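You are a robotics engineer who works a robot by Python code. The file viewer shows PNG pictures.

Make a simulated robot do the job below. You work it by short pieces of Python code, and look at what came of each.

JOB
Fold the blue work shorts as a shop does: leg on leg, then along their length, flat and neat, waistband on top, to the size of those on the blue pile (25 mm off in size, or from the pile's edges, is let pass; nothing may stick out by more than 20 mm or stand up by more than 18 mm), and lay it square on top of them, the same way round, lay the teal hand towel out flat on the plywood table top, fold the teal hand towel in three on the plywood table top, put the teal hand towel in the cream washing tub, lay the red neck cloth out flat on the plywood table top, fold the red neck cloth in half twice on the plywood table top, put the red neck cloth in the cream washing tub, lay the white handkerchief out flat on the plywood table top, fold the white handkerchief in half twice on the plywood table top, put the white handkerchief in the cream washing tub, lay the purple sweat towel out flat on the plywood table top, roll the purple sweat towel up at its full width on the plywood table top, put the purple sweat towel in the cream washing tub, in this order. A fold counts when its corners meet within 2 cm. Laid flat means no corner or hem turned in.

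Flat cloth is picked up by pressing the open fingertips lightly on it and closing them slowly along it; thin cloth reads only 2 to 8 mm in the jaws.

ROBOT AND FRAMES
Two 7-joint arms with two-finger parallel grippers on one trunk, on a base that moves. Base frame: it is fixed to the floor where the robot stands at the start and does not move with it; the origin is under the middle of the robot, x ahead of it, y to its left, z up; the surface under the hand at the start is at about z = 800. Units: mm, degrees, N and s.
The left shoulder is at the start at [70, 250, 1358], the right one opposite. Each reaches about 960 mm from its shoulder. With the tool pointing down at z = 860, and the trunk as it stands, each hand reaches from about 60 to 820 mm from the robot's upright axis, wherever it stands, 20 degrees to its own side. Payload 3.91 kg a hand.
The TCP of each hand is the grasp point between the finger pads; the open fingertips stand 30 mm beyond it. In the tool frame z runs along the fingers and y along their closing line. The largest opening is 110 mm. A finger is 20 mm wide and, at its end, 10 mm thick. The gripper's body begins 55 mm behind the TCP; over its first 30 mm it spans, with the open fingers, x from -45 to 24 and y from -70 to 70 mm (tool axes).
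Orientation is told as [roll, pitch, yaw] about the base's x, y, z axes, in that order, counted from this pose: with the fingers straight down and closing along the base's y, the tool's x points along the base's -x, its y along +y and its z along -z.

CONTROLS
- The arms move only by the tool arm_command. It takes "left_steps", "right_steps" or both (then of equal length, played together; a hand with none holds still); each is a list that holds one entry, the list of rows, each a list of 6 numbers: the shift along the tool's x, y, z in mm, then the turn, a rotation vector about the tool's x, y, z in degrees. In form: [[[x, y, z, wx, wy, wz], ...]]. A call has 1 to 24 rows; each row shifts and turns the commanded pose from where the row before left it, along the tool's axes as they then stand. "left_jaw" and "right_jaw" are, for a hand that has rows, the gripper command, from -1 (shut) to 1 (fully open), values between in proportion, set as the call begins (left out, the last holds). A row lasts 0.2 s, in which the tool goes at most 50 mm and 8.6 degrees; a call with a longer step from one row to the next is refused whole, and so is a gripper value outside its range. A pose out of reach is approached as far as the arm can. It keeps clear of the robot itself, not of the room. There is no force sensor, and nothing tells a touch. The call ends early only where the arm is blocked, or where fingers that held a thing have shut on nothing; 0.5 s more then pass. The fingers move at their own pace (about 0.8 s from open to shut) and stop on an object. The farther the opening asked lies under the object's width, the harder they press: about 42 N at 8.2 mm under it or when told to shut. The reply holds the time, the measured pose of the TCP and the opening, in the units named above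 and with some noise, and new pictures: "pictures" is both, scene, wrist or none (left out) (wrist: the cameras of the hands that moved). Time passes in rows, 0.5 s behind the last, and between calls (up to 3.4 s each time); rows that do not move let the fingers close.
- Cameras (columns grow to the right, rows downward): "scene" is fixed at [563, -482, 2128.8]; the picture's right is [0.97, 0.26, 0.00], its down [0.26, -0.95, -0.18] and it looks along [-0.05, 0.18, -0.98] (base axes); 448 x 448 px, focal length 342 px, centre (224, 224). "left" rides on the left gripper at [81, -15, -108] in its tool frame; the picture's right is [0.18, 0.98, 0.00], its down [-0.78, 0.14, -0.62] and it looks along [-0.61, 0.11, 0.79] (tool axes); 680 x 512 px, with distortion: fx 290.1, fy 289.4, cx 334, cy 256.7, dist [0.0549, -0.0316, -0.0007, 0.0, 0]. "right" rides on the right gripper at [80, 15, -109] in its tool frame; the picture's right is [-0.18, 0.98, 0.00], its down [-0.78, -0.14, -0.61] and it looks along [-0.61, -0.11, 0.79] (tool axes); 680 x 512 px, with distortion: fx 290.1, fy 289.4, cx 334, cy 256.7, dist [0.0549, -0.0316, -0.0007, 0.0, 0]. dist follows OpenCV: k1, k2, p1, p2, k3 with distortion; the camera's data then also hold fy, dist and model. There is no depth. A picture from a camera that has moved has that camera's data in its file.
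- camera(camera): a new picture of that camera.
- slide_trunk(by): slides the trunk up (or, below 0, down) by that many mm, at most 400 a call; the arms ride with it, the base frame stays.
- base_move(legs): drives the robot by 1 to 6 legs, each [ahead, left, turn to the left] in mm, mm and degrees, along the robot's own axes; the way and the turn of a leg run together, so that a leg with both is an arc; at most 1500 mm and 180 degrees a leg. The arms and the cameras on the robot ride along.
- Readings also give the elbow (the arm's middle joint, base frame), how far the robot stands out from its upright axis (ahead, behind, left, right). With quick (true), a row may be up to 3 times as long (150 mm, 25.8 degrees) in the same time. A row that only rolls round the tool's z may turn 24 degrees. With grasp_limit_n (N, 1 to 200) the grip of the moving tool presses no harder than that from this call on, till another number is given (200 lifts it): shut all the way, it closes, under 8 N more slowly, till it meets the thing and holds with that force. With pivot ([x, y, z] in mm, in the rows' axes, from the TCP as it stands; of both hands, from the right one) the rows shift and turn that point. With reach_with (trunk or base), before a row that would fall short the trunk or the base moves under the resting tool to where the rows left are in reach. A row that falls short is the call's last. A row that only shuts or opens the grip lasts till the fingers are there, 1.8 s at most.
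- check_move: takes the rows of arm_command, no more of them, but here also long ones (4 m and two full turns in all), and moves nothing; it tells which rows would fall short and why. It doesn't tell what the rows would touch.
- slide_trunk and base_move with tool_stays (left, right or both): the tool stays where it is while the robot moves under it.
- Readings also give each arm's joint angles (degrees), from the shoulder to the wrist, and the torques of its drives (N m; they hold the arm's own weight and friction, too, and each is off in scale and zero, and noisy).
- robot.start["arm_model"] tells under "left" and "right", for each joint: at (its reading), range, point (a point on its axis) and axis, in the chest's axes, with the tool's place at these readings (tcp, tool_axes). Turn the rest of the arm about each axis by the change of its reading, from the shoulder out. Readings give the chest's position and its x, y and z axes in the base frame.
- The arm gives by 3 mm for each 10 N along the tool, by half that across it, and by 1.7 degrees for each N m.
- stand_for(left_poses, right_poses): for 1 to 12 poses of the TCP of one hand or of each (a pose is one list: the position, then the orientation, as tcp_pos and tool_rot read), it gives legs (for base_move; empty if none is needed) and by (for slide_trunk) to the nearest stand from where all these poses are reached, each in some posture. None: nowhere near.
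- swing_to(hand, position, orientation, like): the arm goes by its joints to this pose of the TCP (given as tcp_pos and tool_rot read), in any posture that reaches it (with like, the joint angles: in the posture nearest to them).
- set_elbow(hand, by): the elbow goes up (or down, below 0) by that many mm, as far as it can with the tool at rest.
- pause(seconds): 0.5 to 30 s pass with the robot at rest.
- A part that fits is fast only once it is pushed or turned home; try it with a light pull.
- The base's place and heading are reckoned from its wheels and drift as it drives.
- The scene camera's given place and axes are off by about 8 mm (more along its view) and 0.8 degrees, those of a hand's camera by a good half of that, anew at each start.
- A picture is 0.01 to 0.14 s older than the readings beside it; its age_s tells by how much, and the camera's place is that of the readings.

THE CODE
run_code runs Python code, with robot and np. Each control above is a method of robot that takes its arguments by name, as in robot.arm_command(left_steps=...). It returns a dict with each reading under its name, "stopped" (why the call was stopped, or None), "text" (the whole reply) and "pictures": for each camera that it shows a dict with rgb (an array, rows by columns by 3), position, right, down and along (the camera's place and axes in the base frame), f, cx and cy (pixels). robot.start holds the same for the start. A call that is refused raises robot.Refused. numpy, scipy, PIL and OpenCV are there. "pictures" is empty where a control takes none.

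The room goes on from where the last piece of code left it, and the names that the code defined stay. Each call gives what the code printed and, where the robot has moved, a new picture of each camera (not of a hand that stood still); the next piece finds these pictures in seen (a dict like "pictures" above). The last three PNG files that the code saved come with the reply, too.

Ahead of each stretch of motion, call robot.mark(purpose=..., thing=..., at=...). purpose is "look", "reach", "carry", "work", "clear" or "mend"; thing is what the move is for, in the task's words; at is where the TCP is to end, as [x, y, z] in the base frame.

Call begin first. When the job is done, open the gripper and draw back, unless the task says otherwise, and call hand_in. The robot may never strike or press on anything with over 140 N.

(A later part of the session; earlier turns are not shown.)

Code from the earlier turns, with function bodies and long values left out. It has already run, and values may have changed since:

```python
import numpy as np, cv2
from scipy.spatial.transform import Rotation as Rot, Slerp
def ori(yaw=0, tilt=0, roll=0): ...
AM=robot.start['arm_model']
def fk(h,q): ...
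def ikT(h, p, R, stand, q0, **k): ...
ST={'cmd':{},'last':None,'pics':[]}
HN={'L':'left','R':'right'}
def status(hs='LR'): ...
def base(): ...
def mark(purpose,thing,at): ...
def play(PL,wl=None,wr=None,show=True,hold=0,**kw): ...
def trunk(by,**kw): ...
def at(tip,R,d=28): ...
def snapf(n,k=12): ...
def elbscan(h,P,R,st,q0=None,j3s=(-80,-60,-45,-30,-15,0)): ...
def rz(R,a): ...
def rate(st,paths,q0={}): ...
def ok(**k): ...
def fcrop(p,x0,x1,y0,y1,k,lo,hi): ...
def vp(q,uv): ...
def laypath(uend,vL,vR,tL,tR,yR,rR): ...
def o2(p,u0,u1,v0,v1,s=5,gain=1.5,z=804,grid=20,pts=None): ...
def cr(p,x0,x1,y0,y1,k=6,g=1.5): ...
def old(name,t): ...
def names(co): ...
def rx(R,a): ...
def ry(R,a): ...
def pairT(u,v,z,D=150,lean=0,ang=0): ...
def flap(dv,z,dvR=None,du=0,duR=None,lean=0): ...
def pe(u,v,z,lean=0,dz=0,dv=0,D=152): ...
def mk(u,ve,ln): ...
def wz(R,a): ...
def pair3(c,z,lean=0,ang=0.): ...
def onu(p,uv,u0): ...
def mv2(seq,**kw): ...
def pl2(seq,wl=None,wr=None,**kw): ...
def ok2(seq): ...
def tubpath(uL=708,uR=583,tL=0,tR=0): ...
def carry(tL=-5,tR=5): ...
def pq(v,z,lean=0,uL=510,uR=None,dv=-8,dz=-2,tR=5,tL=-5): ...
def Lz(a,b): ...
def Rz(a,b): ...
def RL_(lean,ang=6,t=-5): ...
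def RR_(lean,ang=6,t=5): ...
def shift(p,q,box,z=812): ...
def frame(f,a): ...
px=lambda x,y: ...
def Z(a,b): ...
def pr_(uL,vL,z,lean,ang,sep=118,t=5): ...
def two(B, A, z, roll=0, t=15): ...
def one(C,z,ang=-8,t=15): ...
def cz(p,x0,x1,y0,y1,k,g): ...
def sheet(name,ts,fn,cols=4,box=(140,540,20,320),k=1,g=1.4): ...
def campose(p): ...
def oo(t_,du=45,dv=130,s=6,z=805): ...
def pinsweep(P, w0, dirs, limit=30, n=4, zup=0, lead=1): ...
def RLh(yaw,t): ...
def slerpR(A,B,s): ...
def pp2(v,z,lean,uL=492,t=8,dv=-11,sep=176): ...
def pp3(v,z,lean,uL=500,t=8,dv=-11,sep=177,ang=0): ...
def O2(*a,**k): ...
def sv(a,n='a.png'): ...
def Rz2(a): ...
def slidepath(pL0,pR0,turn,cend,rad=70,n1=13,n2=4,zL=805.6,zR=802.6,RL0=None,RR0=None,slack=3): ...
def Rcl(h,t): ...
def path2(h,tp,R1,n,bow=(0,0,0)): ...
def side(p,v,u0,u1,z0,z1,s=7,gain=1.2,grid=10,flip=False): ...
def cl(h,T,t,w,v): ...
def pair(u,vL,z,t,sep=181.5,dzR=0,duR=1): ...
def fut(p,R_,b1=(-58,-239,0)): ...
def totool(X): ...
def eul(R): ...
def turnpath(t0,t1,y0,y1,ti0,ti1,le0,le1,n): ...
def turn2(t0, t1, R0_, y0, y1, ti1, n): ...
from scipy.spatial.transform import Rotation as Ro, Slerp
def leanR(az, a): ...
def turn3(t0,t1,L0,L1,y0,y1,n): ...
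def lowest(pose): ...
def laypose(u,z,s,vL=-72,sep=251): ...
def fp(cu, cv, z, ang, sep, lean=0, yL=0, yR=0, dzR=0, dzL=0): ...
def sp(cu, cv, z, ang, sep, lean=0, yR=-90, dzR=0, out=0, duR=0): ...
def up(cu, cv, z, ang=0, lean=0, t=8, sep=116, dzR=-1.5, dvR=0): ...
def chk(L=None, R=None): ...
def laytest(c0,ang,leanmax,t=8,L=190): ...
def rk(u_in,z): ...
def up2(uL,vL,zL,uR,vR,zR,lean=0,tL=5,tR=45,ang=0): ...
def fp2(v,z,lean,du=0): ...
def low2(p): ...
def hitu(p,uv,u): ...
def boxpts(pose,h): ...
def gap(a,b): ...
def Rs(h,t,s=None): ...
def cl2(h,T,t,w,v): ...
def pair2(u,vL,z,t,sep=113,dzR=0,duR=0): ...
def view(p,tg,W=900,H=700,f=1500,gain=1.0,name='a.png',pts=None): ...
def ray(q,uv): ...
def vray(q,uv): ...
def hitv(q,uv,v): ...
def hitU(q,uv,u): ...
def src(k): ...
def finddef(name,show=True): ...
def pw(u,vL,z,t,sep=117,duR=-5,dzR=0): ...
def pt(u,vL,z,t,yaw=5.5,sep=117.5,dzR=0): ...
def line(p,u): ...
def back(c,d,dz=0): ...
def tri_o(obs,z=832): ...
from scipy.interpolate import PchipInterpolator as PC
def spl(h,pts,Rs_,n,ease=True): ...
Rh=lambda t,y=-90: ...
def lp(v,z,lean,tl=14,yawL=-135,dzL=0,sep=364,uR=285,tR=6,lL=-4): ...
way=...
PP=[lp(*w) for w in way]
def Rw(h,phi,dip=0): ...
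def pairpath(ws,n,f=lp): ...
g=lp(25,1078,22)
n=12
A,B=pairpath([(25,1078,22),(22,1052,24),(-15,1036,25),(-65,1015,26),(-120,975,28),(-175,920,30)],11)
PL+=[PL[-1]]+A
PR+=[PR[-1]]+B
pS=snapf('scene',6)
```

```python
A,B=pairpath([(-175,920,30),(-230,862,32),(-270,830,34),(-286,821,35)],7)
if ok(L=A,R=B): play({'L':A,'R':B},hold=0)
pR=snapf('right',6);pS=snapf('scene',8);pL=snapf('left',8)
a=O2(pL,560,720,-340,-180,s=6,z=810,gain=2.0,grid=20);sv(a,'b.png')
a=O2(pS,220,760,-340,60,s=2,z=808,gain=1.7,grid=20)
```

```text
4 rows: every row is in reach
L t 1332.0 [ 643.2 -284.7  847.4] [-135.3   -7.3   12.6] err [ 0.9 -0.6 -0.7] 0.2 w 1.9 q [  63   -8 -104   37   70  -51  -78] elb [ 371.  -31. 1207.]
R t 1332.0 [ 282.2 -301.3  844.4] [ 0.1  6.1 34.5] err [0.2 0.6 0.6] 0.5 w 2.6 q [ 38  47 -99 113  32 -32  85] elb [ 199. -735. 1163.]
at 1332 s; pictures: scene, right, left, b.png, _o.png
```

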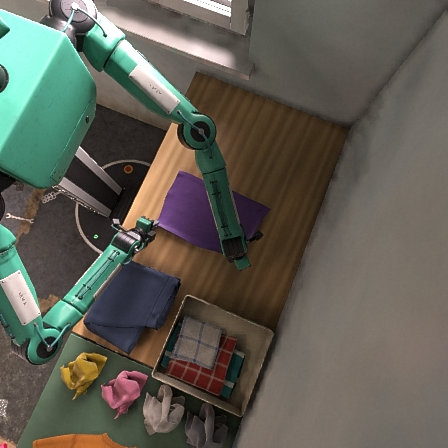

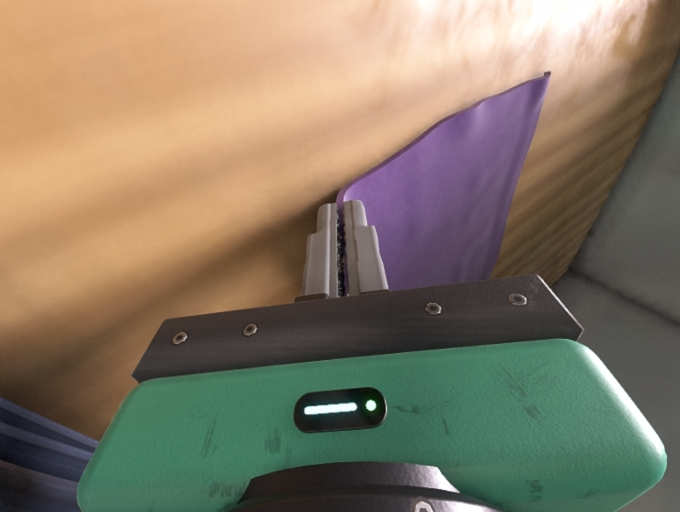

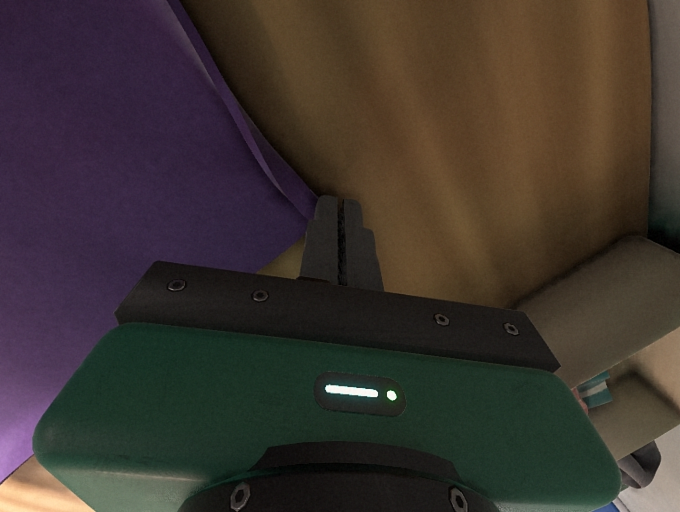

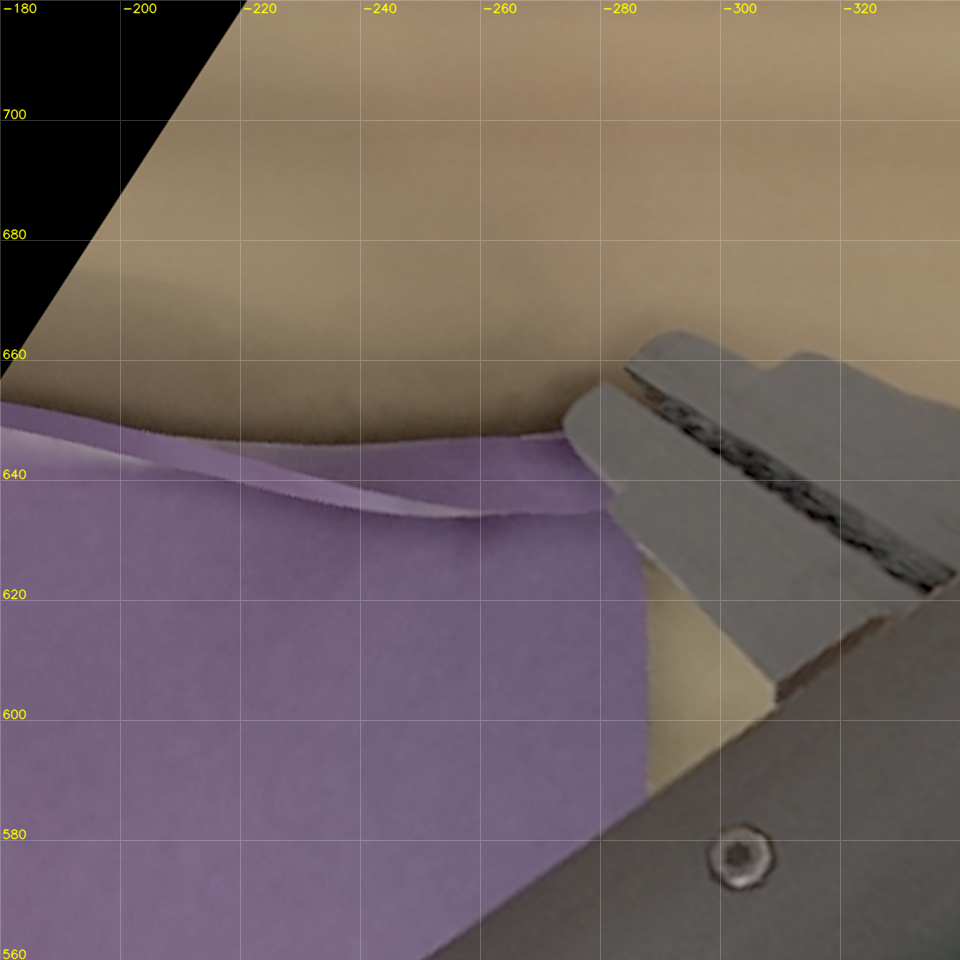

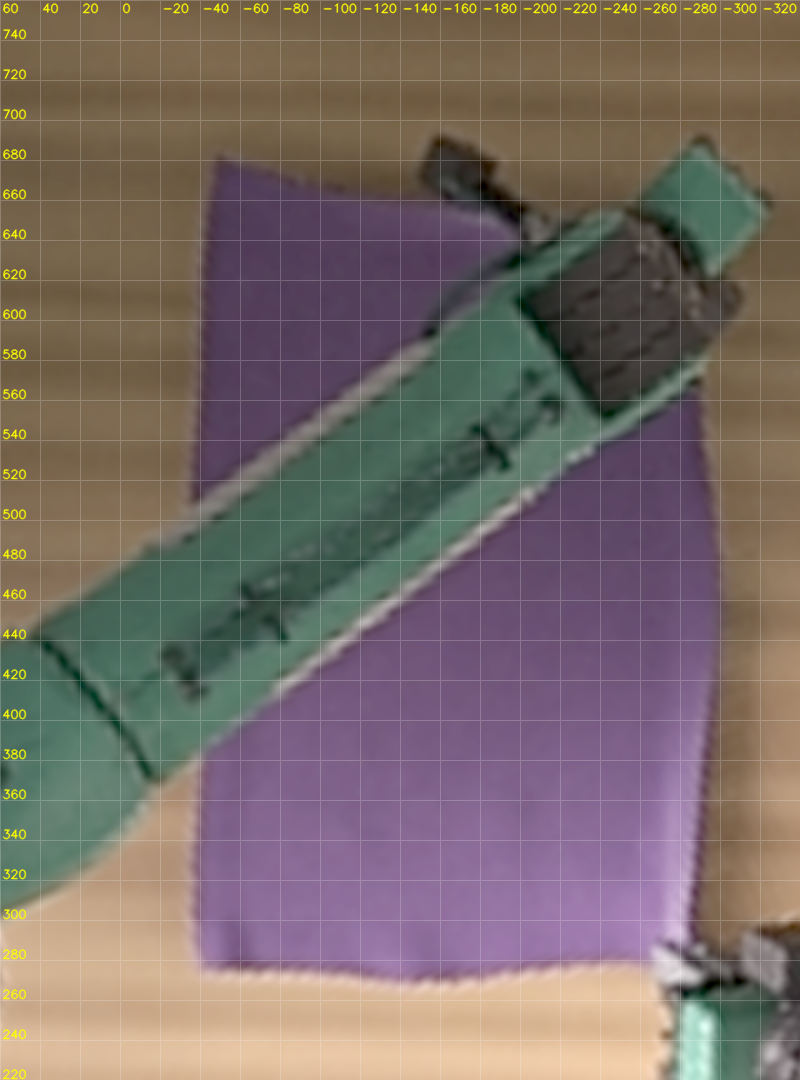

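```python
cL,cR=ST['cmd']['L'],ST['cmd']['R']
mark('clear','purple sweat towel',(282,-345,900))
play({'L':[(cL[0]+[2,-1,-3],cL[1])],'R':[(cR[0]+[0,0,2],cR[1])]},22,20)
cL,cR=ST['cmd']['L'],ST['cmd']['R']
PL=[(cL[0]+np.array(d_),cL[1]) for d_ in ((3,-3,4),(7,-7,14),(9,-9,32),(9,-9,55))]
PR=[(cR[0]+np.array(d_),cR[1]) for d_ in ((0,-8,1),(0,-20,5),(0,-32,20),(0,-38,45))]
if ok(L=PL,R=PR): play({'L':PL,'R':PR},hold=1)
pR=snapf('right',6);pS=snapf('scene',8);pL=snapf('left',8)
a=O2(pL,560,720,-340,-180,s=5,z=808,gain=2.0,grid=20);b_=O2(pR,220,380,-340,-180,s=5,z=806,gain=1.3,grid=20);sv(np.hstack([a,b_]),'b.png')
```

```text
L t 1332.8 [ 645.8 -285.5  844.5] [-135.3   -7.3   12.5] err [ 1.6 -0.3 -0.6] 0.2 w 21.8 q [  62   -9 -104   35   70  -51  -80] elb [ 368.  -37. 1205.]
R t 1332.8 [ 282.  -301.7  845.9] [ 0.1  6.1 34.6] err [-0.1  0.3  0.1] 0.4 w 19.8 q [ 38  47 -99 113  32 -32  85] elb [ 199. -736. 1164.]
2 rows: every row is in reach
L t 1334.5 [ 653.7 -294.3  899.5] [-135.3   -7.2   12.5] err [ 0.5 -0.2 -0.6] 0.2 w 21.8 q [  68   -6 -104   43   72  -55  -76] elb [ 387.  -21. 1237.]
R t 1334.5 [ 282.6 -339.8  891.6] [ 0.1  6.1 34.6] err [0.5 0.1 0.8] 0.4 w 19.8 q [  43   55 -100  121   37  -32   82] elb [ 189. -773. 1207.]
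at 1335 s; pictures: scene, right, left, _o.png, b.png
```

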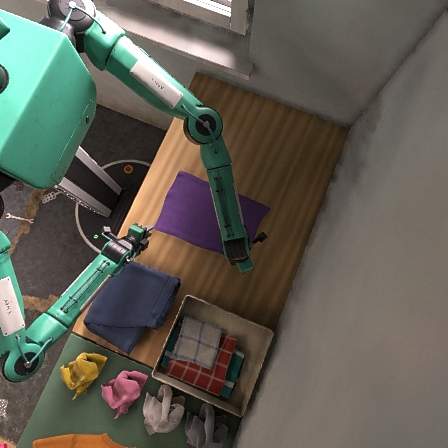

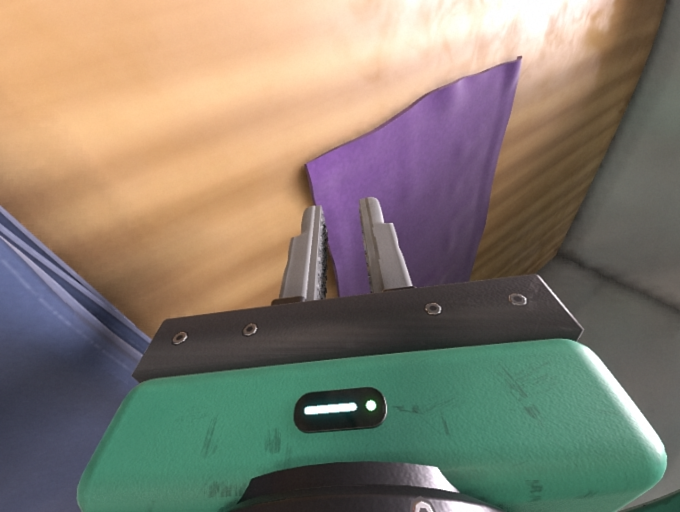

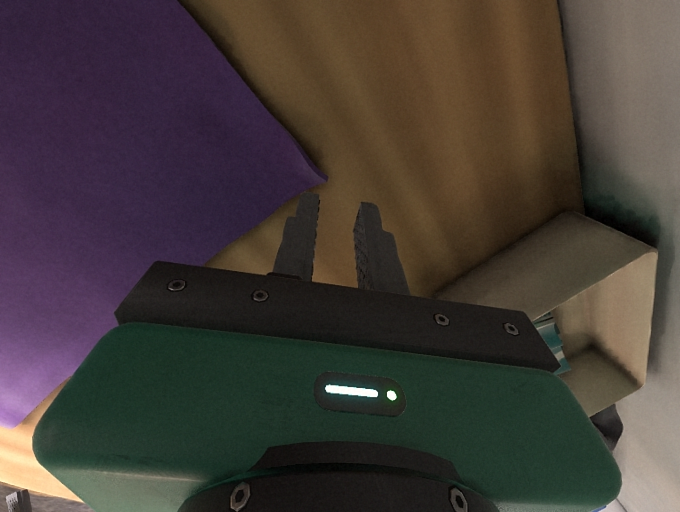

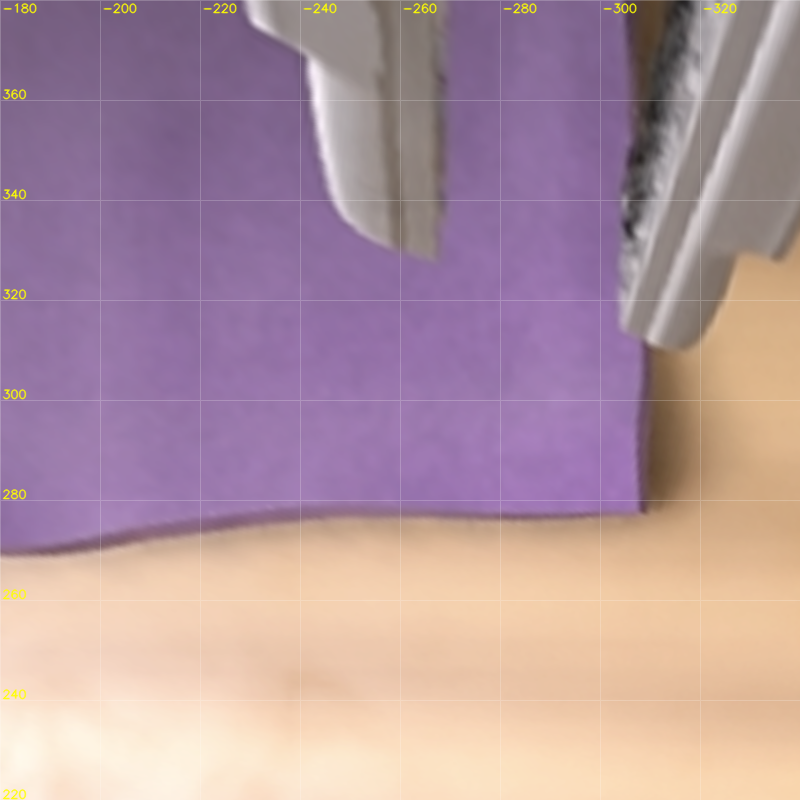

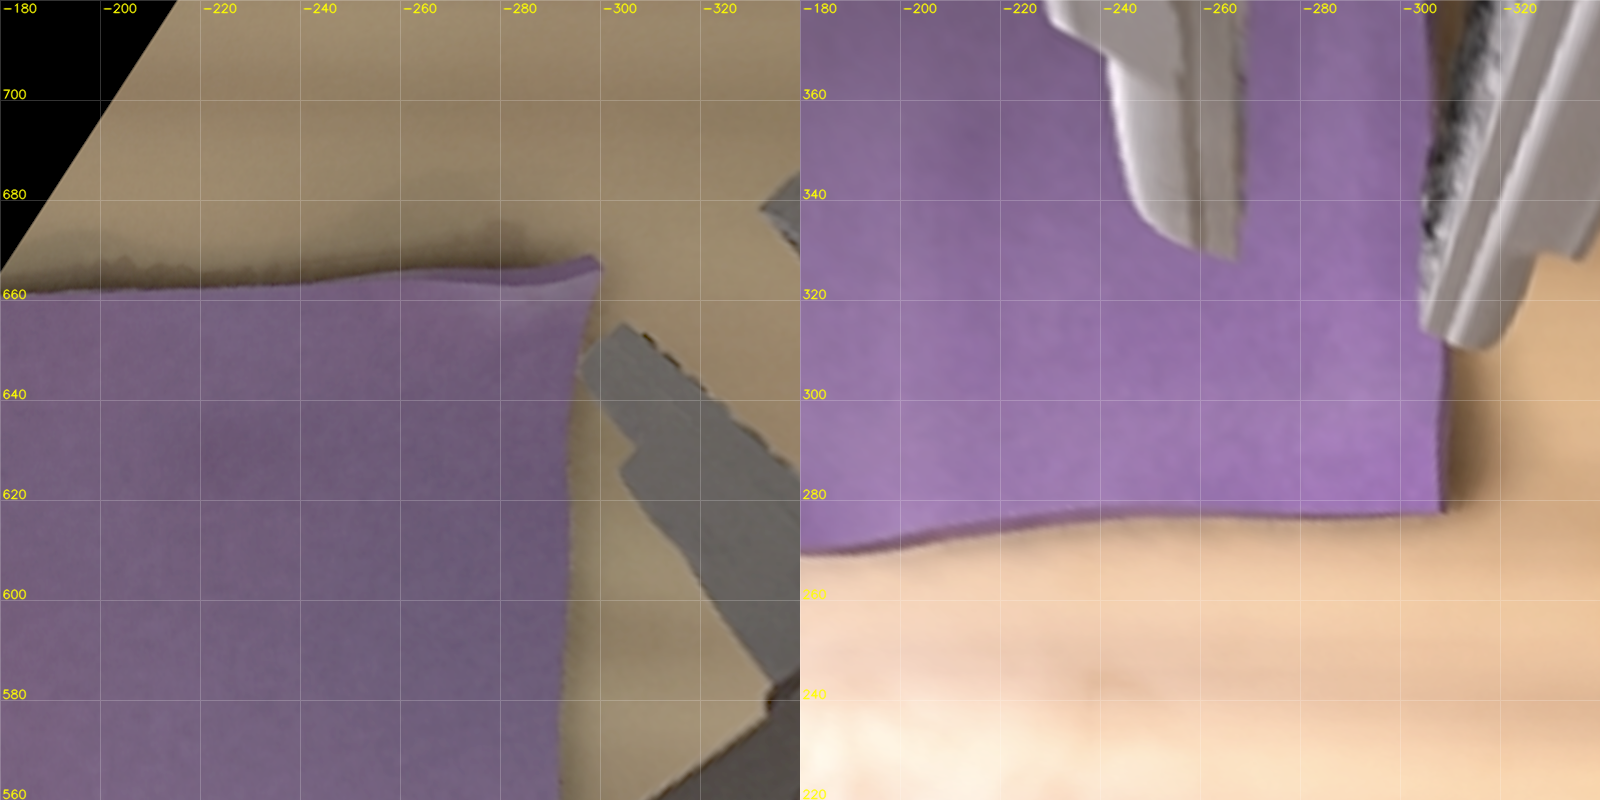

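```python
for n in ('ik','fk','elbscan','torows','plan','jaw','mark','swing'):
    print(finddef(n)[-1][1])
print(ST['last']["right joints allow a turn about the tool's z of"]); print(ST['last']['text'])
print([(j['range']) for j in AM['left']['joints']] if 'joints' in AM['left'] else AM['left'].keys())
```

```text
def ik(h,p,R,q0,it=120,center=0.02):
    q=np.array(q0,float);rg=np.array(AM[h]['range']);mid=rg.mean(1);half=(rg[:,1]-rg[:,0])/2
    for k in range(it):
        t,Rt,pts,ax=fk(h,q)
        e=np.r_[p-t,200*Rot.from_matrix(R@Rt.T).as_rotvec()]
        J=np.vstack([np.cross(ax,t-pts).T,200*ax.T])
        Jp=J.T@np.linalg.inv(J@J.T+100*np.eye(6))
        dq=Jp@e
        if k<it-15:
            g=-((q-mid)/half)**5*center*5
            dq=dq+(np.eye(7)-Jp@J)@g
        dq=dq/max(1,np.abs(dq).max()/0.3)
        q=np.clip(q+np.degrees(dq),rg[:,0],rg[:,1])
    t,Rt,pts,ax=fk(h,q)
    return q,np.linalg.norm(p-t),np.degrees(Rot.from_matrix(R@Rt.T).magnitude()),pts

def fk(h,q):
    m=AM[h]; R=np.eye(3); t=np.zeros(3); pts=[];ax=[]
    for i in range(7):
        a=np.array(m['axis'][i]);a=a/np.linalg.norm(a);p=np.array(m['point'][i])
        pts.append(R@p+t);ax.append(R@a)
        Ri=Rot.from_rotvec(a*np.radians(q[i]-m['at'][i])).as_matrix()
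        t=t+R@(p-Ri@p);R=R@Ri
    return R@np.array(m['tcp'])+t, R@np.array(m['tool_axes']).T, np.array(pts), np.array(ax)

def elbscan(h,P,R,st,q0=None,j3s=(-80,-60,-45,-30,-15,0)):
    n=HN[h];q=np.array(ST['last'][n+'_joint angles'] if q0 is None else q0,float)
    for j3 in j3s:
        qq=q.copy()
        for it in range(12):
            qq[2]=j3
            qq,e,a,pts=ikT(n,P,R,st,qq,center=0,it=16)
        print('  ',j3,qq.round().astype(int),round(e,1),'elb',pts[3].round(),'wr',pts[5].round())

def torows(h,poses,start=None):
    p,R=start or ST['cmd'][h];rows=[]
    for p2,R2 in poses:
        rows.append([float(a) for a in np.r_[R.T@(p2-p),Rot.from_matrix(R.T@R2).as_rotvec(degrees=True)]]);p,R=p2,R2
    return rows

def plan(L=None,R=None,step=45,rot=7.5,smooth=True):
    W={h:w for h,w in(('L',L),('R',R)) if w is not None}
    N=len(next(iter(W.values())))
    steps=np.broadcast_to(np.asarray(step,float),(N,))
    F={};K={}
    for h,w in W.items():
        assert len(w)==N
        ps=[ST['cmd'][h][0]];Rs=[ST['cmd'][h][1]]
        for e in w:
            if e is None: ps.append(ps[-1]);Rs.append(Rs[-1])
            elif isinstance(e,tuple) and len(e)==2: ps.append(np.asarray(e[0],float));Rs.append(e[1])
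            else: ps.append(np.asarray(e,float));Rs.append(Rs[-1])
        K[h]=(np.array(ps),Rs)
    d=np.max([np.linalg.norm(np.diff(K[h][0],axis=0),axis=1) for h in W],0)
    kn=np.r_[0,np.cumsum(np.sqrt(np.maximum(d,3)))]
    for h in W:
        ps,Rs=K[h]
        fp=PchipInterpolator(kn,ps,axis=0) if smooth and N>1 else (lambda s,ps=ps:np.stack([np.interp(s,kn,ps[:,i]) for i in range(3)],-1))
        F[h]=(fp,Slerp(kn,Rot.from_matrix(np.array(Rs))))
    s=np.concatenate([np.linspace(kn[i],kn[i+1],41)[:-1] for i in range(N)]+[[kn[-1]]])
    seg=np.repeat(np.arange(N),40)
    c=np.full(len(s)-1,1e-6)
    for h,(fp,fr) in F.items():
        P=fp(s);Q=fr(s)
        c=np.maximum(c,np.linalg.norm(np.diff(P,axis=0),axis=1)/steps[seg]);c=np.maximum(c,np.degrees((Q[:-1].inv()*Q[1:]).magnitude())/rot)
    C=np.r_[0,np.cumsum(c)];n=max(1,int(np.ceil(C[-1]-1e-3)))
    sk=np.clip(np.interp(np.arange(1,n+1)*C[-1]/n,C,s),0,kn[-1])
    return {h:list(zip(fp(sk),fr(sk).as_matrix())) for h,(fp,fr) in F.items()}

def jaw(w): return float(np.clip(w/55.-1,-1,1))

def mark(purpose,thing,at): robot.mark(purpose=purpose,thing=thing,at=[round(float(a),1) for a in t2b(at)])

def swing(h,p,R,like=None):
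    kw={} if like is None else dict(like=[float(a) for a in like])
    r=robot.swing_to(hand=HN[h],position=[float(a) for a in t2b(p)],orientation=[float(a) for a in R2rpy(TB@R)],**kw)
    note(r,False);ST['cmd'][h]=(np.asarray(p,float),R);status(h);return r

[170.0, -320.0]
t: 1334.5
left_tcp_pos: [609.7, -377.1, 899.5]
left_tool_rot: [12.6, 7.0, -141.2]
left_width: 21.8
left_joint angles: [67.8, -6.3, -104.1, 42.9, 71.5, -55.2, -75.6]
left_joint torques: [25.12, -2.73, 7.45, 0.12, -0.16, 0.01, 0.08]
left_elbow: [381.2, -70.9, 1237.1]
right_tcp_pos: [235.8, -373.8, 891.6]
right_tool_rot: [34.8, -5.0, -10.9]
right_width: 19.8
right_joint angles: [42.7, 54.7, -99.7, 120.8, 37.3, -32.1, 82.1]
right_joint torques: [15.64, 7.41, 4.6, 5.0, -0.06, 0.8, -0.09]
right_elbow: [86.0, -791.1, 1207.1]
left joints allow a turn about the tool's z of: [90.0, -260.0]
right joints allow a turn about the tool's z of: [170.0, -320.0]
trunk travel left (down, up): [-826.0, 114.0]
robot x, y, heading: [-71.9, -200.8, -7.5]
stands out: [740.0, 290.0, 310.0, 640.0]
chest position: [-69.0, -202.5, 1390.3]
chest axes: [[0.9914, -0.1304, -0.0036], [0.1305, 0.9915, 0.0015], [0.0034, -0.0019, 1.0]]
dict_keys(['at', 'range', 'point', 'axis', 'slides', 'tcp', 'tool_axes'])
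at 1335 s; pictures: none, as the robot has not moved
```

```python
print(np.array(AM['left']['range']).round().tolist(),np.array(AM['right']['range']).round().tolist())
cv=-172
for st in ((-45,-208,0,1390),(-130,-200,0,1390),(-130,-200,0,1300)):
    print(st)
    for u,z,dip in ((380,925,0),):
        P,R_=at((u,cv+108,z),Rw('L',0,dip)); elbscan('L',P,R_,st,[40,50,-80,90,0,40,-30],j3s=(-130,-110,-90,-70,-50))
        P,R_=at((u,cv-108,z),Rw('R',0,dip)); elbscan('R',P,R_,st,[40,50,-80,90,0,40,30],j3s=(-130,-110,-90,-70,-50))
```

```text
[[-66.0, 170.0], [-23.0, 147.0], [-147.0, 147.0], [2.0, 144.0], [-164.0, 164.0], [-115.0, 115.0], [-172.0, 172.0]] [[-66.0, 170.0], [-23.0, 147.0], [-147.0, 147.0], [2.0, 144.0], [-164.0, 164.0], [-115.0, 115.0], [-172.0, 172.0]]
(-45, -208, 0, 1390)
   -130 [  62   45 -130   85   31   62   16] 0.0 elb [ 279.  315. 1243.] wr [380. 154. 925.]
   -110 [  50   50 -110   85   15   58   27] 0.0 elb [ 231.  336. 1211.] wr [380. 154. 925.]
   -90 [ 37  51 -90  85   0  56  37] 0.0 elb [ 186.  342. 1179.] wr [380. 154. 925.]
   -70 [ 24  50 -70  85 -15  58  48] 0.0 elb [ 143.  336. 1145.] wr [380. 154. 925.]
   -50 [ 12  45 -50  85 -31  62  59] 0.0 elb [ 100.  315. 1107.] wr [380. 154. 925.]
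   -130 [  62   38 -130   87   37   56   12] 0.0 elb [ 305. -694. 1230.] wr [ 380. -498.  925.]
   -110 [  50   44 -110   87   19   50   24] 0.0 elb [ 253. -720. 1193.] wr [ 380. -498.  925.]
   -90 [ 37  45 -90  87   0  49  37] 0.0 elb [ 204. -728. 1156.] wr [ 380. -498.  925.]
   -70 [ 24  44 -70  87 -19  50  51] 0.0 elb [ 155. -720. 1118.] wr [ 380. -498.  925.]
   -50 [ 12  38 -50  87 -37  55  63] 0.0 elb [ 106. -694. 1078.] wr [ 380. -498.  925.]
(-130, -200, 0, 1390)
   -130 [  65   37 -130   71   34   67   24] 0.0 elb [ 231.  281. 1240.] wr [380. 154. 925.]
   -110 [  54   42 -110   71   17   63   33] 0.0 elb [ 189.  303. 1205.] wr [380. 154. 925.]
   -90 [ 43  43 -90  71   0  62  43] 0.0 elb [ 149.  310. 1169.] wr [380. 154. 925.]
   -70 [ 32  42 -70  71 -17  63  53] 0.0 elb [ 111.  303. 1131.] wr [380. 154. 925.]
   -50 [ 22  37 -50  71 -34  67  63] 0.0 elb [  74.  281. 1092.] wr [380. 154. 925.]
   -130 [  65   33 -130   73   37   63   21] 0.0 elb [ 247. -654. 1234.] wr [ 380. -498.  925.]
   -110 [  54   38 -110   73   19   58   32] 0.0 elb [ 204. -679. 1196.] wr [ 380. -498.  925.]
   -90 [ 43  39 -90  73   0  56  43] 0.0 elb [ 161. -687. 1157.] wr [ 380. -498.  925.]
   -70 [ 32  38 -70  73 -19  58  55] 0.0 elb [ 120. -679. 1117.] wr [ 380. -498.  925.]
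   -50 [ 22  33 -50  73 -37  63  65] 0.0 elb [  79. -654. 1076.] wr [ 380. -498.  925.]
(-130, -200, 0, 1300)
   -130 [  75   45 -130   87   31   60   27] 0.0 elb [ 219.  324. 1213.] wr [380. 154. 925.]
   -110 [  63   50 -110   87   15   56   38] 0.0 elb [ 178.  345. 1170.] wr [380. 154. 925.]
   -90 [ 49  51 -90  87   0  55  50] 0.0 elb [ 141.  351. 1129.] wr [380. 154. 925.]
   -70 [ 36  50 -70  87 -15  56  61] 0.0 elb [ 106.  345. 1086.] wr [380. 154. 925.]
   -50 [ 24  45 -50  87 -31  60  72] 0.0 elb [  71.  324. 1039.] wr [380. 154. 925.]
   -130 [  75   40 -130   88   37   55   24] 0.0 elb [ 242. -695. 1207.] wr [ 380. -498.  925.]
   -110 [  63   45 -110   88   18   50   36] 0.0 elb [ 199. -720. 1160.] wr [ 380. -498.  925.]
   -90 [ 49  47 -90  88   0  49  49] 0.0 elb [ 159. -728. 1114.] wr [ 380. -498.  925.]
   -70 [ 36  45 -70  88 -18  50  63] 0.0 elb [ 120. -720. 1067.] wr [ 380. -498.  925.]
   -50 [ 24  40 -50  88 -37  55  75] 0.0 elb [  80. -695. 1017.] wr [ 380. -498.  925.]
at 1335 s; pictures: none, as the robot has not moved
```

```python
def Rw(h,phi,dip=0,spl_=0):
    s=1 if h=='L' else -1
    R_=wz(rx(ori(-90*s,0,0),-s*(90-dip)),s*spl_)
    return R_@Ro.from_euler('z',phi*s,degrees=True).as_matrix()
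print(Rw('L',180,26,10)[:,2].round(2),Rw('R',180,26,10)[:,2].round(2))
cv=-173
for st in ((-45,-208,0,1390),(-80,-208,0,1390),(-45,-208,0,1480)):
    print(st)
    for u,z,dip,phi,q7 in ((288,815,26,180,-140),(380,925,0,-130,170),(290,830,38,-150,170)):
        print(' ',u,z,dip,phi)
        P,R_=at((u,cv+100,z),Rw('L',0,dip)); elbscan('L',P,R_,st,[40,50,-80,90,0,40,30],j3s=(-140,-120,-90,-60))
        P,R_=at((u,cv-100,z),Rw('R',0,dip)); elbscan('R',P,R_,st,[40,50,-80,90,0,40,30],j3s=(-140,-120,-90,-60))
```

```text
[ 0.2 -0.9 -0.4] [ 0.2  0.9 -0.4]
(-45, -208, 0, 1390)
  288 815 26 180
   -140 [  61   43 -138   94   40   32   -1] 0.0 elb [ 279.  308. 1232.] wr [288. 123. 911.]
   -120 [  49   50 -119   94   13   27   19] 0.0 elb [ 224.  337. 1206.] wr [288. 123. 911.]
   -90 [ 29  53 -91  94 -26  28  49] 0.0 elb [ 149.  351. 1167.] wr [288. 123. 911.]
   -60 [  8  50 -60  94 -55  38  70] 0.0 elb [  73.  337. 1123.] wr [288. 123. 910.]
   -140 [  59   37 -135   96   51   26   -9] 0.0 elb [ 299. -687. 1210.] wr [ 288. -469.  911.]
   -120 [  48   43 -117   96   18   19   16] 0.0 elb [ 243. -719. 1180.] wr [ 288. -469.  911.]
   -90 [ 30  47 -93  96 -31  21  56] 0.0 elb [ 172. -734. 1141.] wr [ 288. -469.  911.]
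   -60 [  8  43 -61  96 -68  34  81] 0.0 elb [  79. -716. 1090.] wr [ 288. -469.  911.]
  380 925 0 -130
   -140 [  67   40 -140   85   40   64   10] 0.0 elb [ 309.  292. 1258.] wr [380. 145. 925.]
   -120 [  56   47 -120   85   24   58   21] 0.0 elb [ 257.  324. 1225.] wr [380. 145. 925.]
   -90 [ 37  51 -90  85   0  55  37] 0.0 elb [ 188.  339. 1176.] wr [380. 145. 925.]
   -60 [ 18  47 -60  85 -24  58  54] 0.0 elb [ 123.  324. 1123.] wr [380. 145. 925.]
   -140 [  68   34 -140   87   48   59    5] 0.0 elb [ 334. -668. 1248.] wr [ 380. -491.  925.]
   -120 [  56   41 -120   87   29   52   17] 0.0 elb [ 281. -706. 1210.] wr [ 380. -491.  925.]
   -90 [ 37  45 -90  87   0  48  37] 0.0 elb [ 206. -725. 1154.] wr [ 380. -491.  925.]
   -60 [ 18  41 -60  87 -29  52  57] 0.0 elb [ 132. -706. 1096.] wr [ 380. -491.  925.]
  290 830 38 -150
   -140 [  61   49 -130  104   21   10   17] 0.0 elb [ 259.  335. 1248.] wr [290.  99. 964.]
   -120 [  56   52 -122  104   -8   10   43] 0.0 elb [ 236.  345. 1236.] wr [290.  99. 964.]
   -90 [ 35  56 -94 104 -64  19  90] 0.0 elb [ 163.  362. 1192.] wr [290.  99. 964.]
   -60 [  9  52 -60 104 -85  35 100] 0.0 elb [  77.  348. 1137.] wr [290.  99. 964.]
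   -140 [  56   43 -123  105   10    2   29] 0.0 elb [ 271. -719. 1213.] wr [ 290. -445.  964.]
   -120 [  56   43 -122  105   -1    2   40] 0.0 elb [ 269. -720. 1212.] wr [ 290. -445.  964.]
   -90 [  55   44 -121  105  -22    2   61] 0.0 elb [ 265. -722. 1209.] wr [ 290. -445.  964.]
   -60 [ 14  46 -66 105 -98  32 114] 0.0 elb [ 104. -731. 1109.] wr [ 290. -445.  964.]
(-80, -208, 0, 1390)
  288 815 26 180
   -140 [  63   41 -139   91   38   34    4] 0.0 elb [ 259.  296. 1237.] wr [288. 123. 911.]
   -120 [  52   48 -120   91   12   29   24] 0.0 elb [ 205.  327. 1208.] wr [288. 123. 911.]
   -90 [ 32  51 -90  91 -26  31  52] 0.0 elb [ 131.  342. 1165.] wr [288. 123. 911.]
   -60 [ 12  48 -60  91 -55  41  71] 0.0 elb [  57.  327. 1117.] wr [288. 123. 910.]
   -140 [  62   35 -136   92   48   28   -2] 0.0 elb [ 279. -674. 1219.] wr [ 288. -469.  911.]
   -120 [  51   41 -118   92   16   22   21] 0.0 elb [ 226. -708. 1187.] wr [ 288. -469.  911.]
   -90 [ 33  45 -92  92 -31  24  59] 0.0 elb [ 152. -725. 1141.] wr [ 288. -469.  911.]
   -60 [ 12  41 -61  92 -66  37  81] 0.0 elb [  65. -707. 1086.] wr [ 288. -469.  911.]
  380 925 0 -130
   -140 [  68   38 -140   80   41   67   14] 0.0 elb [ 286.  277. 1258.] wr [380. 145. 925.]
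   -120 [  58   44 -120   80   24   61   24] 0.0 elb [ 238.  310. 1225.] wr [380. 145. 925.]
   -90 [ 40  48 -90  80   0  58  40] 0.0 elb [ 172.  325. 1173.] wr [380. 145. 925.]
   -60 [ 22  44 -60  80 -24  61  56] 0.0 elb [ 109.  310. 1117.] wr [380. 145. 925.]
   -140 [  69   31 -140   82   48   62   10] 0.0 elb [ 309. -654. 1250.] wr [ 380. -491.  925.]
   -120 [  58   38 -120   82   29   54   21] 0.0 elb [ 260. -693. 1212.] wr [ 380. -491.  925.]
   -90 [ 40  42 -90  82   0  50  40] 0.0 elb [ 189. -711. 1153.] wr [ 380. -491.  925.]
   -60 [ 21  38 -60  82 -29  54  59] 0.0 elb [ 119. -693. 1093.] wr [ 380. -491.  925.]
  290 830 38 -150
   -140 [  65   46 -133  100   22   14   20] 0.0 elb [ 247.  320. 1259.] wr [290.  99. 964.]
   -120 [  58   50 -122  100  -10   13   48] 0.0 elb [ 217.  336. 1239.] wr [290.  99. 964.]
   -90 [ 37  54 -92 100 -62  22  89] 0.0 elb [ 140.  353. 1188.] wr [290.  99. 964.]
   -60 [ 13  50 -60 100 -82  38  99] 0.0 elb [  62.  339. 1131.] wr [290.  99. 964.]
   -140 [  61   40 -126  101   17    6   27] 0.0 elb [ 260. -704. 1227.] wr [ 290. -445.  964.]
   -120 [  59   41 -123  101   -3    6   45] 0.0 elb [ 251. -709. 1221.] wr [ 290. -445.  964.]
   -90 [  53   44 -115  101  -46    8   85] 0.0 elb [ 228. -720. 1205.] wr [ 290. -445.  964.]
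   -60 [ 14  42 -61 101 -96  38 111] 0.0 elb [  72. -715. 1095.] wr [ 290. -445.  964.]
(-45, -208, 0, 1480)
  288 815 26 180
   -140 [  51   34 -139   76   44   41   -2] 0.0 elb [ 282.  253. 1257.] wr [288. 123. 911.]
   -120 [  42   40 -120   76   19   35   13] 0.0 elb [ 229.  287. 1238.] wr [288. 123. 911.]
   -90 [ 25  43 -90  76 -18  35  38] 0.0 elb [ 153.  303. 1205.] wr [288. 123. 911.]
   -60 [  7  40 -60  76 -50  44  56] 0.0 elb [  77.  287. 1167.] wr [288. 123. 911.]
   -140 [  51   28 -138   77   52   36   -6] 0.0 elb [ 297. -631. 1244.] wr [ 288. -469.  911.]
   -120 [  41   34 -119   77   23   29   11] 0.0 elb [ 243. -668. 1220.] wr [ 288. -469.  911.]
   -90 [ 25  38 -91  77 -21  29  42] 0.0 elb [ 165. -687. 1184.] wr [ 288. -469.  911.]
   -60 [  7  34 -61  77 -59  39  63] 0.0 elb [  80. -667. 1144.] wr [ 288. -469.  911.]
  380 925 0 -130
   -140 [  56   31 -140   66   43   73   10] 0.0 elb [ 307.  239. 1276.] wr [380. 145. 925.]
   -120 [  48   37 -120   66   26   67   18] 0.0 elb [ 262.  271. 1253.] wr [380. 145. 925.]
   -90 [ 32  41 -90  66   0  64  33] 0.0 elb [ 196.  287. 1213.] wr [380. 145. 925.]
   -60 [ 17  37 -60  66 -26  67  47] 0.0 elb [ 132.  271. 1169.] wr [380. 145. 925.]
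   -140 [  57   26 -140   68   48   68    7] 0.0 elb [ 324. -619. 1268.] wr [ 380. -491.  925.]
   -120 [  48   32 -120   68   29   61   16] 0.0 elb [ 278. -655. 1241.] wr [ 380. -491.  925.]
   -90 [ 32  36 -90  68   0  57  33] 0.0 elb [ 206. -674. 1197.] wr [ 380. -491.  925.]
   -60 [ 17  32 -60  68 -29  61  49] 0.0 elb [ 136. -655. 1151.] wr [ 380. -491.  925.]
  290 830 38 -150
   -140 [  55   39 -134   88   39   20    0] 0.0 elb [ 277.  284. 1285.] wr [290.  99. 964.]
   -120 [  46   44 -119   88    6   16   26] 0.0 elb [ 234.  308. 1265.] wr [290.  99. 964.]
   -90 [ 29  47 -93  88 -45  21  66] 0.0 elb [ 163.  323. 1230.] wr [290.  99. 964.]
   -60 [  8  44 -60  88 -76  35  83] 0.0 elb [  75.  306. 1184.] wr [290.  99. 964.]
   -140 [  50   35 -125   88   37   11    2] 0.0 elb [ 275. -674. 1255.] wr [ 290. -445.  964.]
   -120 [  45   37 -117   88    6    9   28] 0.0 elb [ 250. -687. 1242.] wr [ 290. -445.  964.]
   -90 [  35   40 -102   88  -44   12   71] 0.0 elb [ 206. -700. 1219.] wr [ 290. -445.  964.]
   -60 [  8  37 -61  88 -89  34  95] 0.0 elb [  80. -684. 1155.] wr [ 290. -445.  964.]
at 1335 s; pictures: none, as the robot has not moved
```

```python
st=(*base()[:3],base()[3])
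def fkT_(h,q,st):
    C=Rot.from_euler('z',st[2],degrees=True).as_matrix(); c=np.array([st[0],st[1],st[3]])+C@[5,0,0]
    t,R_,pts,ax=fk(HN[h],q); return C@t+c,C@R_,pts@C.T+c
goal={}
for h,v in (('L',-62),('R',-289)):
    P,R_=at((303,v,905),Rw(h,180,28))
    q,e,a,pts=ikT(HN[h],P,R_,st,[42,48,-108,95,0,28,-150],center=0.0)
    goal[h]=(P,R_,q);print(h,q.round(),round(e,1),round(a,1),pts[3].round())
    q0=np.array(ST['last'][HN[h]+'_joint angles'])
    for s in np.linspace(0,1,7):
        t,Rt,pts=fkT_(h,q0+(q-q0)*s,st); print('   ',(t+28*Rt[:,2]).round(),'low',round(low2((t,Rt))),'elb',pts[3].round())
```

```text
L [  58.   59. -119.  109.   -5.   21. -139.] 0.0 0.0 [ 207.  377. 1267.]
    [ 661. -296.  878.] low 937 elb [ 390.  -21. 1238.]
    [ 679. -233.  852.] low 891 elb [ 389.   55. 1226.]
    [ 663. -182.  835.] low 861 elb [ 375.  131. 1219.]
    [ 611. -142.  828.] low 846 elb [ 349.  203. 1219.]
    [ 528. -110.  835.] low 846 elb [ 310.  270. 1227.]
    [422. -85. 860.] low 864 elb [ 263.  329. 1243.]
    [303. -62. 905.] low 904 elb [ 207.  377. 1267.]
R [  57.   52. -117.  110.   -3.   12. -139.] 0.0 0.0 [ 239. -761. 1242.]
    [ 286. -323.  871.] low 897 elb [ 191. -773. 1208.]
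    [ 305. -313.  876.] low 901 elb [ 199. -771. 1212.]
    [ 318. -303.  883.] low 897 elb [ 207. -769. 1217.]
    [ 324. -295.  890.] low 887 elb [ 216. -767. 1223.]
    [ 323. -289.  897.] low 882 elb [ 224. -765. 1229.]
    [ 316. -287.  902.] low 876 elb [ 232. -763. 1235.]
    [ 303. -289.  905.] low 904 elb [ 239. -761. 1242.]
at 1335 s; pictures: none, as the robot has not moved
```

```python
status()
for n in ['Rw','swing','play','ok','chk','trunk','drive','rate','ikT','fkT_','spl','path2','grip','low2','gap','tip','at','meas','snapf','O2']:
    try:
        print('-----',n); s=finddef(n); 
        if s: print(s)
    except Exception as e: print(n,e)
```

```text
L t 1334.5 [ 653.7 -294.3  899.5] [-135.3   -7.2   12.5] err [ 0.5 -0.2 -0.6] 0.2 w 21.8 q [  68   -6 -104   43   72  -55  -76] elb [ 387.  -21. 1237.]
R t 1334.5 [ 282.6 -339.8  891.6] [ 0.1  6.1 34.6] err [0.5 0.1 0.8] 0.4 w 19.8 q [  43   55 -100  121   37  -32   82] elb [ 189. -773. 1207.]
----- Rw
[('code627', "def Rw(h,phi,dip=0):\n    s=1 if h=='L' else -1\n    R_=rx(ori(-90*s,0,0),-s*(90-dip))\n    return R_@Ro.from_euler('z',phi*s,degrees=True).as_matrix()\n"), ('code633', "def Rw(h,phi,dip=0,spl_=0):\n    s=1 if h=='L' else -1\n    R_=wz(rx(ori(-90*s,0,0),-s*(90-dip)),s*spl_)\n    return R_@Ro.from_euler('z',phi*s,degrees=True).as_matrix()\n")]
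----- swing
[('code6', "def swing(h,p,R,like=None):\n    kw={} if like is None else dict(like=[float(a) for a in like])\n    r=robot.swing_to(hand=HN[h],position=[float(a) for a in t2b(p)],orientation=[float(a) for a in R2rpy(TB@R)],**kw)\n    note(r,False);ST['cmd'][h]=(np.asarray(p,float),R);status(h);return r\n")]
----- play
[('code6', "def play(PL,wl=None,wr=None,show=True,hold=0,**kw):\n    PL={h:list(v)+[v[-1]]*hold for h,v in PL.items()}\n    n=len(next(iter(PL.values())));k=int(np.ceil(n/24));cuts=np.linspace(0,n,k+1).round().astype(int)\n    for i in range(k):\n        a=dict(kw)\n        for h,w in(('L',wl),('R',wr)):\n            if h in PL:\n                a[HN[h]+'_steps']=[torows(h,PL[h][cuts[i]:cuts[i+1]])]\n                if w is not None and i==0: a[HN[h]+'_jaw']=jaw(w)\n        r=robot.arm_command(**a)\n        for h in PL: ST['cmd'][h]=PL[h][cuts[i+1]-1]\n        note(r,False)\n        bad=r.get('stopped') or any(np.linalg.norm(meas(h)[0]-ST['cmd'][h][0])>15 for h in PL)\n        if bad:\n            print(r['text'][:600]);status();sync(''.join(PL));raise RuntimeError('move fell short')\n    if show: status(''.join(PL))\n    return r\n")]
----- ok
[('code150', "def ok(**k):\n    r=check(**k);return 'every row is in reach' in r['text']\n")]
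----- chk
[('code518', "def chk(L=None,R=None):\n    # raw check with long rows\n    kw={}\n    for h,P in (('L',L),('R',R)):\n        if P is None: continue\n        p0,R0_=meas(h); rows=[]\n        for p,Rm in P:\n            rows.append([float(x) for x in list(R0_.T@(p-p0))+list(np.degrees(Ro.from_matrix(R0_.T@Rm).as_rotvec()))]); p0,R0_=p,Rm\n        kw['left_steps' if h=='L' else 'right_steps']=[rows]\n    r=robot.check_move(**kw); return r['text'] if isinstance(r,dict) else r\n")]
----- trunk
[('code6', "def trunk(by,**kw):\n    r=robot.slide_trunk(by=by,**kw);note(r,False);sync();status();print('base',base());return r\n")]
----- drive
[('code6', "def drive(u,v,hd=0,**kw):\n    b=base();dh=hd-b[2];d=Rot.from_euler('z',-b[2],degrees=True).apply([u-b[0],v-b[1],0])\n    r=robot.base_move(legs=[[float(d[0]),float(d[1]),float(dh)]],**kw);note(r,False);sync();status();print('base',base());return r\n"), ('code149', "def drive(u,v,hd=0,**kw):\n    b=base();dh=hd-b[2];d=Rot.from_euler('z',-b[2],degrees=True).apply([u-b[0],v-b[1],0])[:2]\n    t=np.radians(dh)\n    if abs(t)>1e-3: d=np.linalg.solve(np.array([[np.sin(t),np.cos(t)-1],[1-np.cos(t),np.sin(t)]])/t,d)\n    r=robot.base_move(legs=[[float(d[0]),float(d[1]),float(dh)]],**kw);note(r,False);sync();status();print('base',base());return r\n")]
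----- rate
[('code120', "def rate(st,paths,q0={}):\n    s=''\n    for h,ps in paths.items():\n        o=qs(st,h,ps,q0.get(h));Q=np.array([x[0] for x in o]);E=np.array([x[3][3] for x in o])\n        s+=' | %s e%.0f j2 %d..%d j4 %d..%d j6 %d j7 %d..%d elb v%d..%d u%d..%d z%d'%(h,max(x[1] for x in o),Q[:,1].min(),Q[:,1].max(),Q[:,3].min(),Q[:,3].max(),np.abs(Q[:,5]).max(),Q[:,6].min(),Q[:,6].max(),E[:,1].min(),E[:,1].max(),E[:,0].min(),E[:,0].max(),E[:,2].min())\n    print(st,s)\n")]
----- ikT
[('code5', "def ikT(h,p,R,stand,q0,**k):\n    # stand=(u,v,heading,chest z) in table frame\n    C=Rot.from_euler('z',stand[2],degrees=True).as_matrix(); c=np.array([stand[0],stand[1],stand[3]])+C@[5,0,0]\n    q,e,a,pts=ik(h,C.T@(np.asarray(p,float)-c),C.T@R,q0,**k)\n    return q,e,a,pts@C.T+c\n")]
----- fkT_
[('code634', "def fkT_(h,q,st):\n    C=Rot.from_euler('z',st[2],degrees=True).as_matrix(); c=np.array([st[0],st[1],st[3]])+C@[5,0,0]\n    t,R_,pts,ax=fk(HN[h],q); return C@t+c,C@R_,pts@C.T+c\n")]
----- spl
[('code600', "def spl(h,pts,Rs_,n,ease=True):\n    P=np.vstack([tip(h)]+[np.array(p,float) for p in pts]);d=np.r_[0,np.cumsum(np.linalg.norm(np.diff(P,axis=0),axis=1))];d/=d[-1]\n    RR=[ST['cmd'][h][1]]+list(Rs_);f=PC(d,P);out=[]\n    for i in range(1,n+1):\n        s=i/n;e=s*s*(3-2*s)*.5+s*.5 if ease else s\n        k=min(np.searchsorted(d,e,side='right')-1,len(d)-2);t=(e-d[k])/(d[k+1]-d[k])\n        out.append(at(f(e),slerpR(RR[k],RR[k+1],min(max(t,0),1))))\n    return out\n")]
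----- path2
[('code433', "def path2(h,tp,R1,n,bow=(0,0,0)):\n    p0=tip(h);R0_=ST['cmd'][h][1];out=[]\n    for i in range(1,n+1):\n        s=i/n;e=s*s*(3-2*s)*.5+s*.5\n        out.append(at(p0+(np.array(tp,float)-p0)*e+np.array(bow)*4*e*(1-e),slerpR(R0_,R1,s)))\n    return out\n")]
----- grip
[('code6', "def grip(wl=None,wr=None,n=1,**kw):\n    return play({h:[ST['cmd'][h]]*n for h,w in(('L',wl),('R',wr)) if w is not None},wl,wr,**kw)\n")]
----- low2
[('code538', 'def low2(p):\n    P,Rm=p; return min(lowest(p),(P+Rm@np.array([80,15,-109]))[2]-22)\n')]
----- gap
[('code541', "def gap(a,b):\n    A,B=boxpts(a,'L'),boxpts(b,'R'); return np.sqrt(((A[:,None]-B[None])**2).sum(-1)).min()\n")]
----- tip
[('code16', "def tip(h,d=28,c=True):\n    p,R=ST['cmd'][h] if c else meas(h);return p+d*R[:,2]\n")]
----- at
[('code16', 'def at(tip,R,d=28): return (np.asarray(tip,float)-d*R[:,2],R)\n')]
----- meas
[('code6', "def meas(h,r=None):\n    r=r or ST['last']; h=HN.get(h,h)\n    return b2t(r[h+'_tcp_pos']), TB.T@rpy2R(r[h+'_tool_rot'])\n")]
----- snapf
[('code69', "def snapf(n,k=12):\n    L=[camT(robot.camera(camera=n)['pictures'][n]) for i in range(k)]\n    q=dict(L[0]);q['f32']=np.mean([l['rgb'] for l in L],0).astype(np.float32);q['rgb']=q['f32'].round().astype(np.uint8)\n    for a in('position','right','down','along'): q[a]=np.mean([l[a] for l in L],0)\n    q['name']=n;q['t']=ST['last']['t'];ST[n]=q;ST['pics'].append(q);return q\n")]
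----- O2
[('code384', "def O2(*a,**k):\n    k.setdefault('z',805);ortho(*a[:5],z=k['z'],s=k.get('s',5),gain=k.get('gain',1.5),grid=k.get('grid',20),name='/tmp/_o.png',pts=k.get('pts'));return np.array(Image.open('/tmp/_o.png').convert('RGB'))\n")]
at 1335 s; pictures: none, as the robot has not moved
```

```python
print(finddef('qs')); print(finddef('lowest')); print(finddef('check')); print(finddef('ik'))
print({h:goal[h][2].round() for h in goal})
def seqp(h,vt):
    S=[]
    S.append(at([300,vt,880],Rw(h,180,28)))
    S.append(at([300,vt,817],Rw(h,180,28)))
    for k in range(1,5):
        s=k/4;S.append(at([300+60*s,vt,817+133*s],Rw(h,180-40*s,28*(1-s))))
    for ph in range(110,-150,-30): S.append(at([360,vt,950],Rw(h,ph,0)))
    for k in range(1,5):
        s=k/4;S.append(at([360-60*s,vt,950-125*s],Rw(h,-130,38*s)))
    return S
for st in [(-45,-208.5,0,1390),(-45,-208.5,0,1440),(-45,-208.5,0,1480),(-45,-208.5,0,1500),(-80,-208.5,0,1440),(-80,-208.5,0,1480)]:
    try: rate(st,{'L':seqp('L',-75),'R':seqp('R',-272)},{h:goal[h][2] for h in 'LR'})
    except Exception as e: print(st,e)
```

```text
[('code120', "def qs(st,h,poses,q0=None):\n    q=np.array(ST['last'][HN[h]+'_joint angles'] if q0 is None else q0,float);out=[]\n    for P,R in poses:\n        q,e,a,pts=ikT(HN[h],P,R,st,q,center=0.004);out.append((q.copy(),e,a,pts))\n    return out\n")]
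[('code491', 'def lowest(pose):\n    P,Rm=pose\n    pts=[[x,y,z] for x in(-45,24) for y in(-70,70) for z in(-55,-85)]+[[x,y,-120] for x in(-45,40) for y in(-72,72)]\n    return min((P+Rm@np.array(p))[2] for p in pts)\n')]
[('code6', "def check(L=None,R=None,step=45,rot=7.5,smooth=True):\n    PL=plan(L,R,step,rot,smooth);n=len(next(iter(PL.values())))\n    idx=np.unique(np.linspace(0,n-1,min(n,24)).round().astype(int))\n    r=robot.check_move(**{HN[h]+'_steps':[torows(h,[v[i] for i in idx])] for h,v in PL.items()})\n    print(n,'rows:',r['text'][:900]);return r\n")]
[('code5', "def ik(h,p,R,q0,it=120,center=0.02):\n    q=np.array(q0,float);rg=np.array(AM[h]['range']);mid=rg.mean(1);half=(rg[:,1]-rg[:,0])/2\n    for k in range(it):\n        t,Rt,pts,ax=fk(h,q)\n        e=np.r_[p-t,200*Rot.from_matrix(R@Rt.T).as_rotvec()]\n        J=np.vstack([np.cross(ax,t-pts).T,200*ax.T])\n        Jp=J.T@np.linalg.inv(J@J.T+100*np.eye(6))\n        dq=Jp@e\n        if k<it-15:\n            g=-((q-mid)/half)**5*center*5\n            dq=dq+(np.eye(7)-Jp@J)@g\n        dq=dq/max(1,np.abs(dq).max()/0.3)\n        q=np.clip(q+np.degrees(dq),rg[:,0],rg[:,1])\n    t,Rt,pts,ax=fk(h,q)\n    return q,np.linalg.norm(p-t),np.degrees(Rot.from_matrix(R@Rt.T).magnitude()),pts\n")]
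{'L': array([  58.,   59., -119.,  109.,   -5.,   21., -139.]), 'R': array([  57.,   52., -117.,  110.,   -3.,   12., -139.])}
(-45, -208.5, 0, 1390)  | L e0 j2 46..58 j4 92..105 j6 53 j7 -125..154 elb v322..371 u122..275 z1151 | R e0 j2 40..49 j4 94..106 j6 46 j7 -123..149 elb v-751..-706 u142..288 z1124
(-45, -208.5, 0, 1440)  | L e0 j2 43..53 j4 83..97 j6 58 j7 -130..153 elb v304..353 u119..270 z1171 | R e0 j2 36..46 j4 84..98 j6 51 j7 -126..149 elb v-735..-685 u133..286 z1147
(-45, -208.5, 0, 1480)  | L e0 j2 40..50 j4 74..89 j6 62 j7 -133..152 elb v288..336 u117..264 z1188 | R e0 j2 33..43 j4 76..90 j6 55 j7 -129..149 elb v-719..-666 u128..281 z1167
(-45, -208.5, 0, 1500)  | L e0 j2 38..48 j4 70..85 j6 64 j7 -135..152 elb v278..326 u116..260 z1197 | R e0 j2 32..41 j4 72..86 j6 58 j7 -131..150 elb v-710..-656 u126..277 z1178
(-80, -208.5, 0, 1440)  | L e0 j2 40..51 j4 78..93 j6 60 j7 -128..155 elb v289..344 u108..256 z1168 | R e0 j2 33..44 j4 80..94 j6 53 j7 -125..152 elb v-726..-666 u122..275 z1148
(-80, -208.5, 0, 1480)  | L e0 j2 37..48 j4 69..85 j6 64 j7 -131..155 elb v273..326 u107..248 z1186 | R e0 j2 30..41 j4 71..86 j6 57 j7 -128..152 elb v-709..-649 u118..267 z1168
at 1335 s; pictures: none, as the robot has not moved
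```

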